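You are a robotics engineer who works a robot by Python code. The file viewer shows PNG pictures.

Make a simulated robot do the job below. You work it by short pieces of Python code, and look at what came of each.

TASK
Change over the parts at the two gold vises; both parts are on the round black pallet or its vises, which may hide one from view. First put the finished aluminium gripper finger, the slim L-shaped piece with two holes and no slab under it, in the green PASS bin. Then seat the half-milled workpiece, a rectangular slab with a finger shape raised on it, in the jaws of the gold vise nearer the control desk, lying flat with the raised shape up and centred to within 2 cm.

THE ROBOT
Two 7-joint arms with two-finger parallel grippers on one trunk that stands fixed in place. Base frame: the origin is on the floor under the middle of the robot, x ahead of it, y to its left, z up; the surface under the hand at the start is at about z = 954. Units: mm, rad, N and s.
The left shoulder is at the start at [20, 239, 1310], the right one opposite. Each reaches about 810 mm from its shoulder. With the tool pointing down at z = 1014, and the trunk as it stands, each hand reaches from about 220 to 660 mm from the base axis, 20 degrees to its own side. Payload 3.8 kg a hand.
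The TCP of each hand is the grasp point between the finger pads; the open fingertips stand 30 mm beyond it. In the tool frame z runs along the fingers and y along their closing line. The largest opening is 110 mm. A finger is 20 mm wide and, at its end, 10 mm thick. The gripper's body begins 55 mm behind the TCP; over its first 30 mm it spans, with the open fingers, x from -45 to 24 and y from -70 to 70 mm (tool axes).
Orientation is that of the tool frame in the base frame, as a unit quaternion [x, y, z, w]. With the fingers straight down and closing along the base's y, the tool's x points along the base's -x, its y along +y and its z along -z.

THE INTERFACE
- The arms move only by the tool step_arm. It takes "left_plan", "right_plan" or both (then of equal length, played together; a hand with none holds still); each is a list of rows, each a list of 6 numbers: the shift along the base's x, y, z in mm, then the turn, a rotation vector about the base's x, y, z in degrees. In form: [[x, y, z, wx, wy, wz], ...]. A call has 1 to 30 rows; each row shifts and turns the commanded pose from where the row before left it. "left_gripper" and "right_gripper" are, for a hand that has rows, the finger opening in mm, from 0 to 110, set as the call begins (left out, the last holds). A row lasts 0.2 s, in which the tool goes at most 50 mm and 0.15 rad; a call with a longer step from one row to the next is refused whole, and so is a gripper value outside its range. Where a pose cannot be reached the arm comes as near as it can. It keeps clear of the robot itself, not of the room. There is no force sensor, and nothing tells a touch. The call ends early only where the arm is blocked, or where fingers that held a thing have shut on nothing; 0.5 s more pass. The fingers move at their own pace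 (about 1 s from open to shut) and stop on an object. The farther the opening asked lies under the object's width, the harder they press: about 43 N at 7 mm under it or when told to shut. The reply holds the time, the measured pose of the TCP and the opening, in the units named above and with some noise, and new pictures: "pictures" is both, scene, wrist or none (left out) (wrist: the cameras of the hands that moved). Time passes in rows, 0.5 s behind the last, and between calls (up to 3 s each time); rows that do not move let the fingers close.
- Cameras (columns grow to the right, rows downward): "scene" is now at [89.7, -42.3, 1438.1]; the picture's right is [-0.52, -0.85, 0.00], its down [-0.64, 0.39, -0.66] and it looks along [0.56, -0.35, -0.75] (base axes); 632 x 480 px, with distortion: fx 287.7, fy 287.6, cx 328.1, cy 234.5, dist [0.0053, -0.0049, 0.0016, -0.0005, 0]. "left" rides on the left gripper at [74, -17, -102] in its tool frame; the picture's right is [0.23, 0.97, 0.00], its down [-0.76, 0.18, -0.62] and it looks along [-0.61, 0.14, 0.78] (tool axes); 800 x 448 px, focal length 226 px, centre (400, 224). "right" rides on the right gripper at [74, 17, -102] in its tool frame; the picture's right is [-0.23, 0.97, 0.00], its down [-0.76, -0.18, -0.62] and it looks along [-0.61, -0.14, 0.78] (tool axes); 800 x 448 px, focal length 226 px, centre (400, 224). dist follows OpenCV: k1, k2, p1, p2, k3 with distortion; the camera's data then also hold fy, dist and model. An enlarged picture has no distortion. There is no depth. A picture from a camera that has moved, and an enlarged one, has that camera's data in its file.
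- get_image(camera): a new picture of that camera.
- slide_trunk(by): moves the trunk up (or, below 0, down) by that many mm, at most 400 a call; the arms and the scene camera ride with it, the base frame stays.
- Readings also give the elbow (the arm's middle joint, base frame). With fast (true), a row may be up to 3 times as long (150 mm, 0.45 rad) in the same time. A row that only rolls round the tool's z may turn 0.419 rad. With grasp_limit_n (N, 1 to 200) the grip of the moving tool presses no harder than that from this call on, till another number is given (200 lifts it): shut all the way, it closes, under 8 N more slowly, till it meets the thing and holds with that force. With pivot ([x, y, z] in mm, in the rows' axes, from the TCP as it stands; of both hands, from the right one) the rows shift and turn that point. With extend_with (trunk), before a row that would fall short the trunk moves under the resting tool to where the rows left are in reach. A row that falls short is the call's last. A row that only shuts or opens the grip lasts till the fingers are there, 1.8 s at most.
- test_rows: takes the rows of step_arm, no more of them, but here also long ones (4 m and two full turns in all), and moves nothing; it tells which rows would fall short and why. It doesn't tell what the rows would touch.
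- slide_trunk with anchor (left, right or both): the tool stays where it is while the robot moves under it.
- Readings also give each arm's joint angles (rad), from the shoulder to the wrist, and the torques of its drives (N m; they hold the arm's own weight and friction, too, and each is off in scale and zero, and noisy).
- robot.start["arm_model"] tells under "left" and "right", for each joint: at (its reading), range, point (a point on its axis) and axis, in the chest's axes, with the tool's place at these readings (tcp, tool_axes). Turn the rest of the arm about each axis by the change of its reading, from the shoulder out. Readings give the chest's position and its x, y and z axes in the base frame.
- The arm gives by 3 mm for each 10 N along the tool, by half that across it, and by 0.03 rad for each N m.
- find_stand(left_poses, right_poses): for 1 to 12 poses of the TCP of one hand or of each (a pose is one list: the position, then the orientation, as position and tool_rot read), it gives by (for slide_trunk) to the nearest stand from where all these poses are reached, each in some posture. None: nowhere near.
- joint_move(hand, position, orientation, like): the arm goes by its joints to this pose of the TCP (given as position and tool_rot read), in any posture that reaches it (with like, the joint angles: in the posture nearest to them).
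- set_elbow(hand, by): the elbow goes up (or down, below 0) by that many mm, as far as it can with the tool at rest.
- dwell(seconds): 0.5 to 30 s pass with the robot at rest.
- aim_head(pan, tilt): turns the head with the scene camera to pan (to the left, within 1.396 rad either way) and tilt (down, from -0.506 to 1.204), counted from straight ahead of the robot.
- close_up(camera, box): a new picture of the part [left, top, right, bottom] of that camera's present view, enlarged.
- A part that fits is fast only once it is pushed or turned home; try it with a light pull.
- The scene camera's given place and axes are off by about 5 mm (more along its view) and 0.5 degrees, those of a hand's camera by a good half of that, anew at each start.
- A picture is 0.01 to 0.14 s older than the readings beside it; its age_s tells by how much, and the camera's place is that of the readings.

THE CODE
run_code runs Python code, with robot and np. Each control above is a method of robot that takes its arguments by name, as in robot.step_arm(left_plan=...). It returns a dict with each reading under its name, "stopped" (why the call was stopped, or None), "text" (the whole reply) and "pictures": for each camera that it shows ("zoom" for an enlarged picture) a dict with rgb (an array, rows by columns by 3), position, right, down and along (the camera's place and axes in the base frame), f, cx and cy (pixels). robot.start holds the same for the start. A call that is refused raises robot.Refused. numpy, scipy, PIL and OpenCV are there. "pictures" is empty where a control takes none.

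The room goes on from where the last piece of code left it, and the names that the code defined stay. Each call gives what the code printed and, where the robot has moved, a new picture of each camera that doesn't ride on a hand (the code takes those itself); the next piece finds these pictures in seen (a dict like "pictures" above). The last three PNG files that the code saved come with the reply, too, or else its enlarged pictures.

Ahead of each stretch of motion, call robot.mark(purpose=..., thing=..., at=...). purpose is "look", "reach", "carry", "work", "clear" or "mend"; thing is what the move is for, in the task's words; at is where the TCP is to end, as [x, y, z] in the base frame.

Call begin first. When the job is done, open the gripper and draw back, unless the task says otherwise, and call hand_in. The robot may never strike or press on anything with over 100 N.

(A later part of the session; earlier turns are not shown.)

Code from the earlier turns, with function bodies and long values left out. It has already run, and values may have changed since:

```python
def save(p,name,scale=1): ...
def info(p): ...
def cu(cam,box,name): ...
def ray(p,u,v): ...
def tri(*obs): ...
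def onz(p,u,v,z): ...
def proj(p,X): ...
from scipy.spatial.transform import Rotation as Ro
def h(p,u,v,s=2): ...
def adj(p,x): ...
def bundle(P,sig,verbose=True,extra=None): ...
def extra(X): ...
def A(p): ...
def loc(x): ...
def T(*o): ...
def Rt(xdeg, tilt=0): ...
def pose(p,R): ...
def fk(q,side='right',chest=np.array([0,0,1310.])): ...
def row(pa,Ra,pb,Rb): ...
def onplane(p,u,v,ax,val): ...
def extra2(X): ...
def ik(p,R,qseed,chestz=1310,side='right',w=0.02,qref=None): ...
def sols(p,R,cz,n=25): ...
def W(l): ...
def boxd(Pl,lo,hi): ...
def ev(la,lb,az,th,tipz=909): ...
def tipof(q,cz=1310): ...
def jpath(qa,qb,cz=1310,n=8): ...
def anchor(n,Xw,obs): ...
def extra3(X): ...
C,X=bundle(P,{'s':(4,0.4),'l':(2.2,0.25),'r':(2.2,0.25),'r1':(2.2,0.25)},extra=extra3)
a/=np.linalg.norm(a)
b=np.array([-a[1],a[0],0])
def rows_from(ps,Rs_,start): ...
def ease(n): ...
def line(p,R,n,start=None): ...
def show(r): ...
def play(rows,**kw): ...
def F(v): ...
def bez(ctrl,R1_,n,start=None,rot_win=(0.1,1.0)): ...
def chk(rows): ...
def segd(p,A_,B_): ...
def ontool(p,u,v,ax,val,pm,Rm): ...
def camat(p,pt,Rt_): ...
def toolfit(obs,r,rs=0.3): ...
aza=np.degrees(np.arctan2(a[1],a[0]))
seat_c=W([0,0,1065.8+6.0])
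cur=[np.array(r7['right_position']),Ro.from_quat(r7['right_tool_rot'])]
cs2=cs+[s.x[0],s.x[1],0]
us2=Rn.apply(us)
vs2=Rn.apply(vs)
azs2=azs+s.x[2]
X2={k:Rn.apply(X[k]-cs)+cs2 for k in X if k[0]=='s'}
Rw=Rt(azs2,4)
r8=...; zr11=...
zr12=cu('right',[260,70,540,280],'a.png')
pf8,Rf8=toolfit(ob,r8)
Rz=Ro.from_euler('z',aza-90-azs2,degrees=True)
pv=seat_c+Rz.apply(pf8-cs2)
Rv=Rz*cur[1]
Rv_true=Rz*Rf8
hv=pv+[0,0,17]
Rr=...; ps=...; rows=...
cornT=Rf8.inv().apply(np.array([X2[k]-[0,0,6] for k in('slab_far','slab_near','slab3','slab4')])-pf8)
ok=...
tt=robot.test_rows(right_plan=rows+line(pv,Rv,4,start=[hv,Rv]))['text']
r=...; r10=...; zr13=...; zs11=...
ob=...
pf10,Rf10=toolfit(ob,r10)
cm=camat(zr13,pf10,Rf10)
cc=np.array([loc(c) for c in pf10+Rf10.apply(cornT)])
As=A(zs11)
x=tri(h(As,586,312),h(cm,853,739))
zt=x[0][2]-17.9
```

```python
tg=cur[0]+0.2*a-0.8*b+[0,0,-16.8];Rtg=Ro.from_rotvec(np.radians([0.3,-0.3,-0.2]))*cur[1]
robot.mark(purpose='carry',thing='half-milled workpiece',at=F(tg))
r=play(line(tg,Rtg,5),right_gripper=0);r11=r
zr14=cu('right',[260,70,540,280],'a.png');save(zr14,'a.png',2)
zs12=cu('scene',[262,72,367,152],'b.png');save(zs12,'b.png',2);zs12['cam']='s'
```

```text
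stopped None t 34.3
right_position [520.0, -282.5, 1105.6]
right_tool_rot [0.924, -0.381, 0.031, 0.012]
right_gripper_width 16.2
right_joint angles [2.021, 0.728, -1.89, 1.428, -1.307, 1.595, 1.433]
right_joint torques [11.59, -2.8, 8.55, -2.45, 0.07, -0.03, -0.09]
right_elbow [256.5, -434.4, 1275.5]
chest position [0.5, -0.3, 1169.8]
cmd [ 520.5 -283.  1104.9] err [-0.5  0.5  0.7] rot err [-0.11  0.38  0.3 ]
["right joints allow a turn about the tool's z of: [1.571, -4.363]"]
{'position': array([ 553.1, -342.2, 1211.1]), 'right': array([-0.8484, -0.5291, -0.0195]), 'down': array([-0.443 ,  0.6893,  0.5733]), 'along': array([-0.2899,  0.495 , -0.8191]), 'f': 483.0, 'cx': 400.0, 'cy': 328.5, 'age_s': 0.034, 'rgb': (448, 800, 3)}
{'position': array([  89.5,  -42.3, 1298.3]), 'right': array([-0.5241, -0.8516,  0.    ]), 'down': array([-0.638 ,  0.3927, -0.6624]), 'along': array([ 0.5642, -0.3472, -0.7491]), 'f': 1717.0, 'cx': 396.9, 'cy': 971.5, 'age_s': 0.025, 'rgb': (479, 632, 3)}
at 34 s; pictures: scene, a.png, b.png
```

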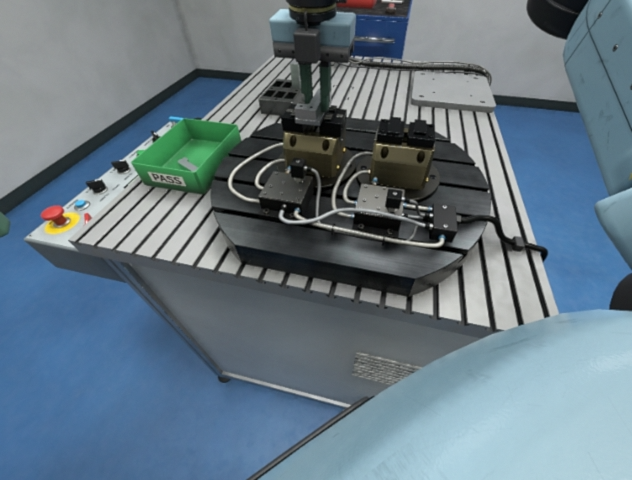

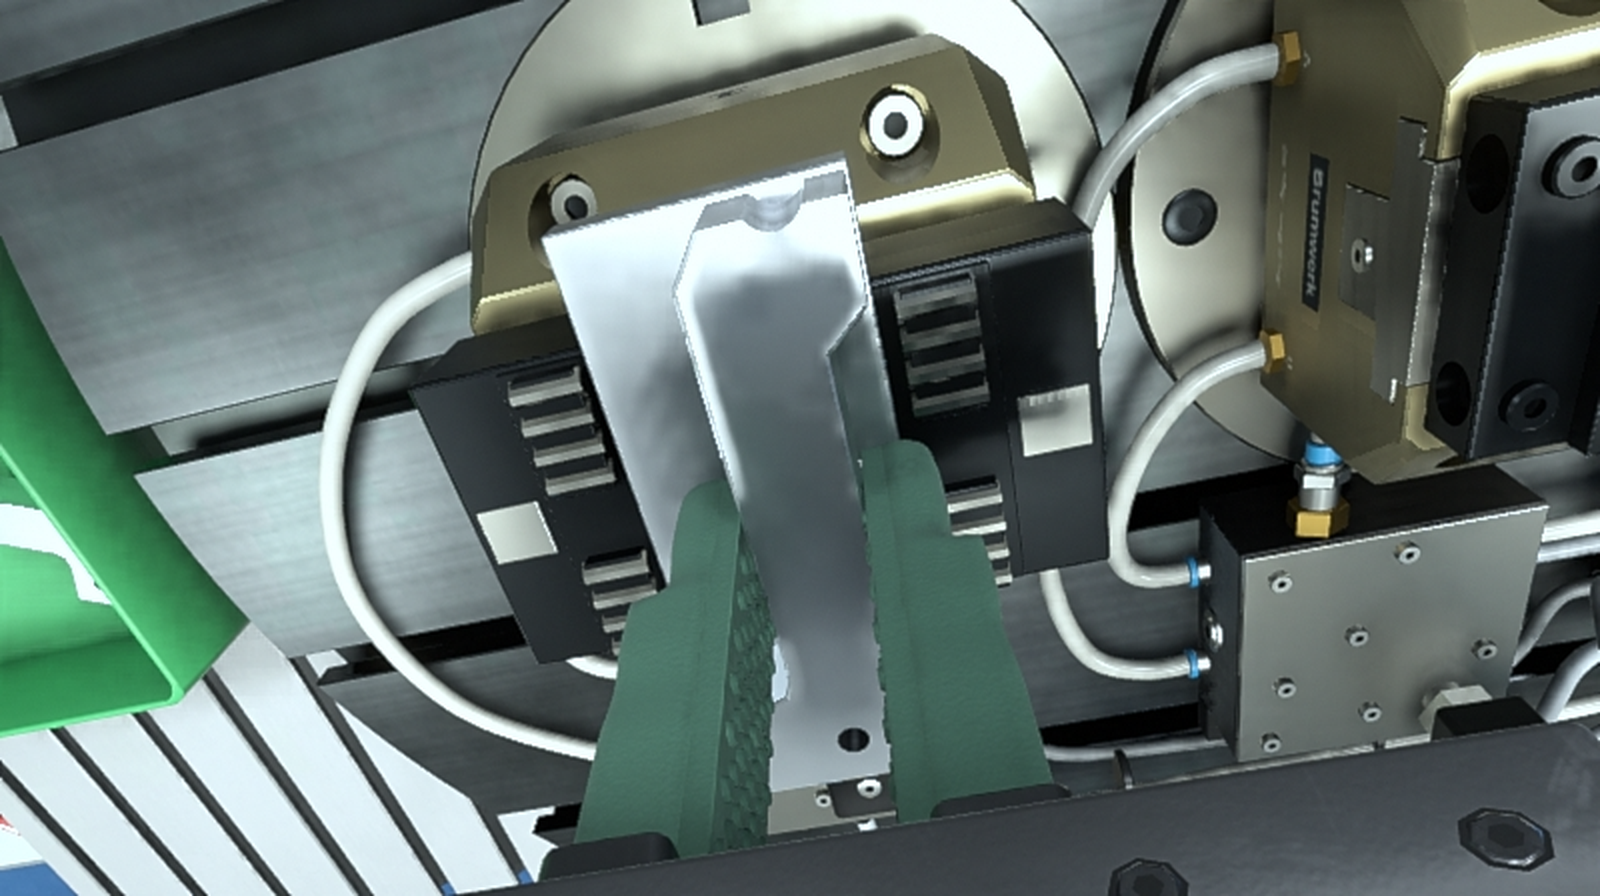

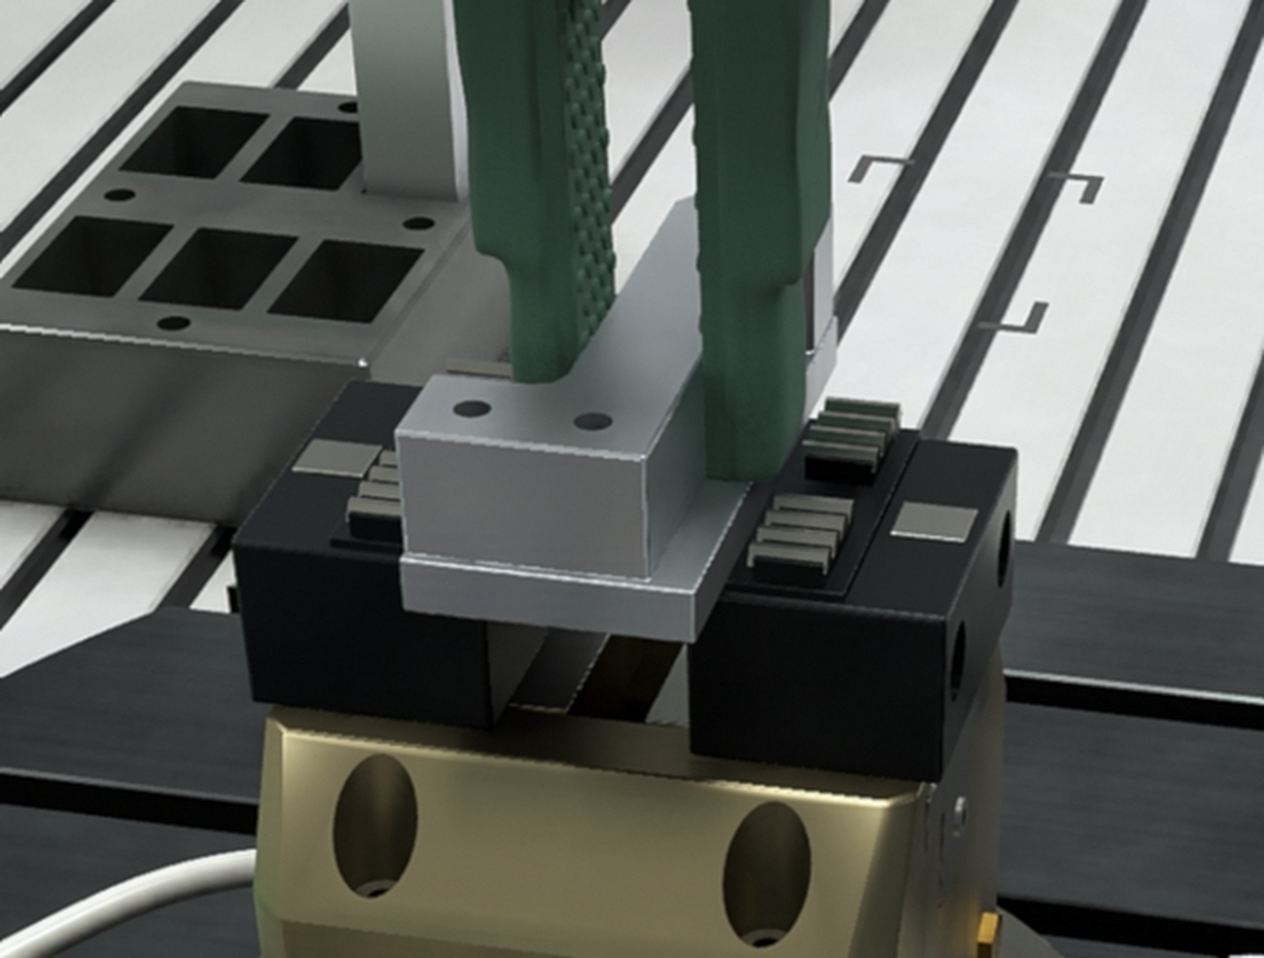

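```python
end=cur[0]+[-40,-25,150]
rows,ps,Rr=bez([cur[0]+[0,0,70],cur[0]+[0,0,110],end],cur[1],8);chk(rows)
tt=robot.test_rows(right_plan=rows)['text'];print(tt)
assert tt.startswith('every row')
robot.mark(purpose='clear',thing='half-milled workpiece',at=F(end))
r=play([[0]*6],right_gripper=36)
r=play(rows,right_gripper=110);r12=r
```

```text
max step 30.1 0.0
every row is in reach
stopped None t 34.9
right_position [521.4, -281.8, 1105.2]
right_tool_rot [0.924, -0.381, 0.031, 0.011]
right_gripper_width 36.1
right_joint angles [2.019, 0.726, -1.89, 1.426, -1.306, 1.595, 1.433]
right_joint torques [11.48, -1.79, 7.23, -2.16, -0.15, 0.31, -0.03]
right_elbow [256.5, -434.4, 1275.5]
chest position [0.5, 0.0, 1169.8]
cmd [ 520.5 -283.  1104.9] err [0.9 1.2 0.3] rot err [-0.    0.33  0.3 ]
["right joints allow a turn about the tool's z of: [1.571, -4.363]"]
stopped None t 37.0
right_position [480.7, -308.6, 1253.5]
right_tool_rot [0.923, -0.382, 0.034, 0.011]
right_gripper_width 110.1
right_joint angles [2.297, 0.712, -1.88, 1.293, -1.168, 1.873, 1.337]
right_joint torques [11.17, -3.84, 8.28, -3.43, -0.12, 0.01, -0.06]
right_elbow [222.2, -430.8, 1338.4]
chest position [0.7, -0.3, 1169.2]
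cmd [ 480.5 -308.  1254.9] err [ 0.2 -0.6 -1.4] rot err [-0.13  0.01  0.16]
["right joints allow a turn about the tool's z of: [1.745, -4.363]"]
at 37 s; pictures: scene
```

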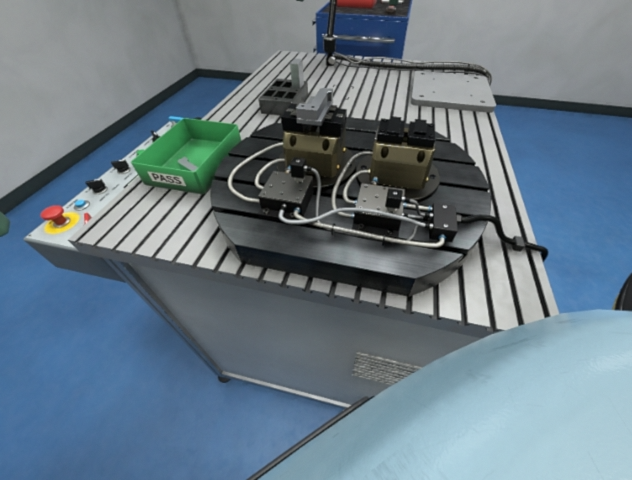

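```python
zs13=cu('scene',[262,72,367,152],'a.png');save(zs13,'a.png',2);zs13['cam']='s'
zr15=cu('right',[110,70,480,280],'b.png');save(zr15,'b.png',2)
zz=cu('scene',[20,100,250,260],'c.png');save(zz,'c.png',2)
```

```text
{'position': array([  89.8,  -42.4, 1297.6]), 'right': array([-0.5242, -0.8516,  0.    ]), 'down': array([-0.6381,  0.3927, -0.6623]), 'along': array([ 0.564 , -0.3472, -0.7493]), 'f': 1717.0, 'cx': 396.9, 'cy': 971.5, 'age_s': 0.032, 'rgb': (479, 632, 3)}
{'position': array([ 515.5, -366.1, 1360.2]), 'right': array([-0.8483, -0.5291, -0.02  ]), 'down': array([-0.4445,  0.6912,  0.5698]), 'along': array([-0.2876,  0.4923, -0.8215]), 'f': 483.0, 'cx': 624.0, 'cy': 328.5, 'age_s': 0.041, 'rgb': (448, 800, 3)}
{'position': array([  89.8,  -42.4, 1297.6]), 'right': array([-0.5242, -0.8516,  0.    ]), 'down': array([-0.6381,  0.3927, -0.6623]), 'along': array([ 0.564 , -0.3472, -0.7493]), 'f': 788.5, 'cx': 845.8, 'cy': 390.1, 'age_s': 0.032, 'rgb': (479, 632, 3)}
at 37 s; pictures: a.png, b.png, c.png
```

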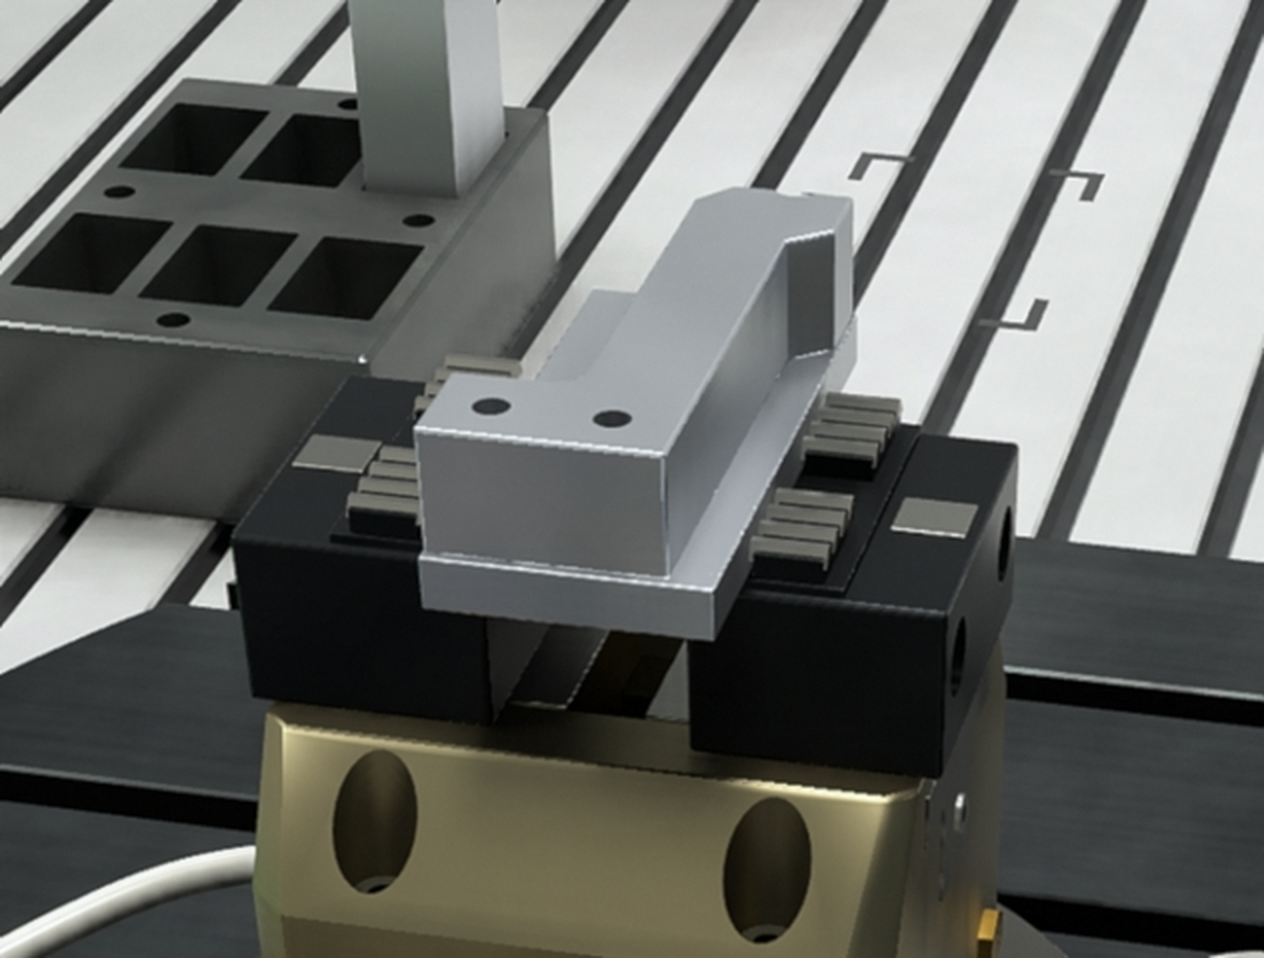

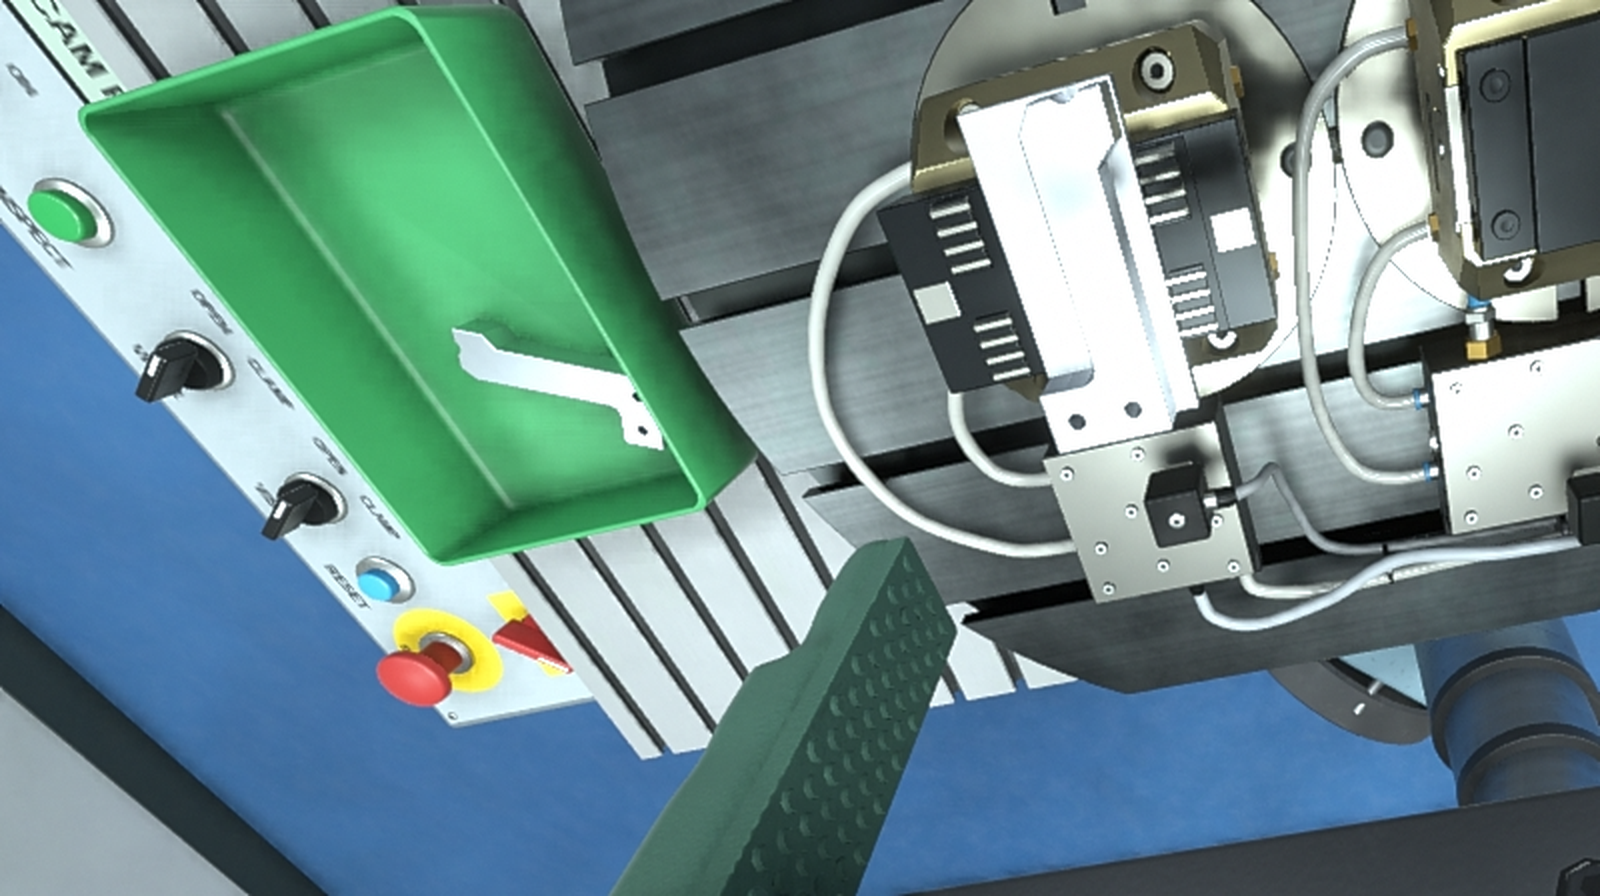

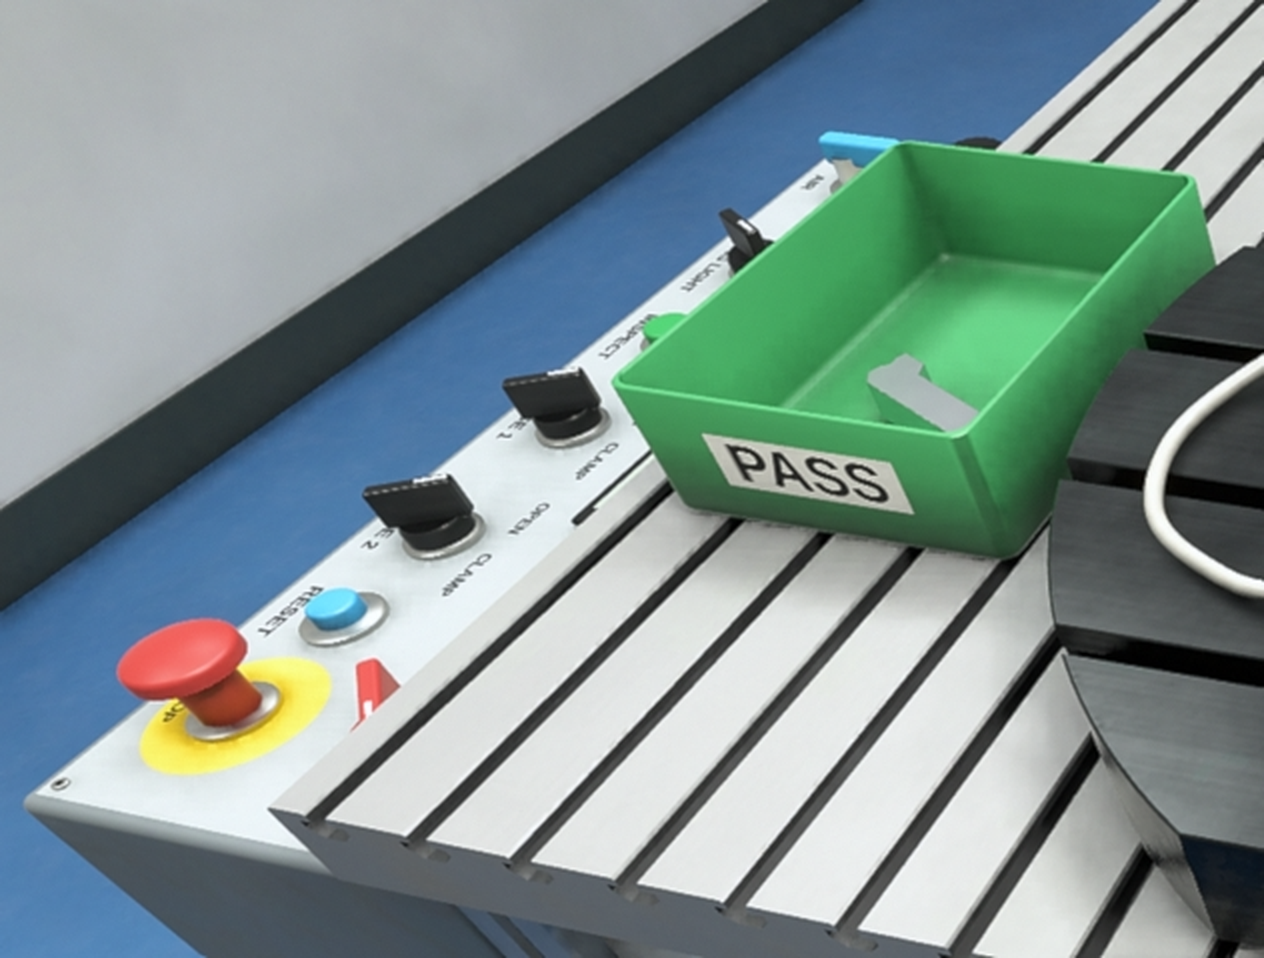

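```python
ob=[(W([-30,-40.5,1018]),h(zr15,1157,70)),(X['padL'],h(zr15,936,303)),(X['padR'],h(zr15,1233,230)),(X['jL_out_far'],h(zr15,876,212)),(X['jR_out_near'],h(zr15,1275,318))]
pf12,Rf12=toolfit(ob,r12);cm=camat(zr15,pf12,Rf12);As=A(zs13)
for n,s_,r_ in [('padR',(934,517),(1233,230)),('padL',(337,453),(936,303)),('holeA',(612,418),(1133,409)),('holeB',(491,406),(1077,421)),('slab3',(591,290),(958,118)),('slab4',(858,315),(1111,76)),('slab_far',(713,592),(1199,406))]:
    x=tri(h(As,*s_),h(cm,*r_));print(n,loc(x[0]),x[1])
```

```text
fit [-0.42 -0.19  0.75 -0.01  0.01 -0.01] res 0.9
padR [ -45.6    0.1 1064.8] [0.0, 0.0]
padL [  45.4    0.2 1065. ] [0.1, 0.1]
holeA [  -8.1   35.7 1091.1] [0.1, 0.1]
holeB [   8.9   35.6 1091. ] [0.0, 0.0]
slab3 [  17.7  -44.  1073.4] [0.1, 0.1]
slab4 [ -24.4  -44.1 1073.5] [0.0, 0.0]
slab_far [ -24.2   45.2 1073.2] [0.1, 0.1]
at 37 s; pictures: none, as the robot has not moved
```

Request:
hand_in()

```text
Handed in.
```

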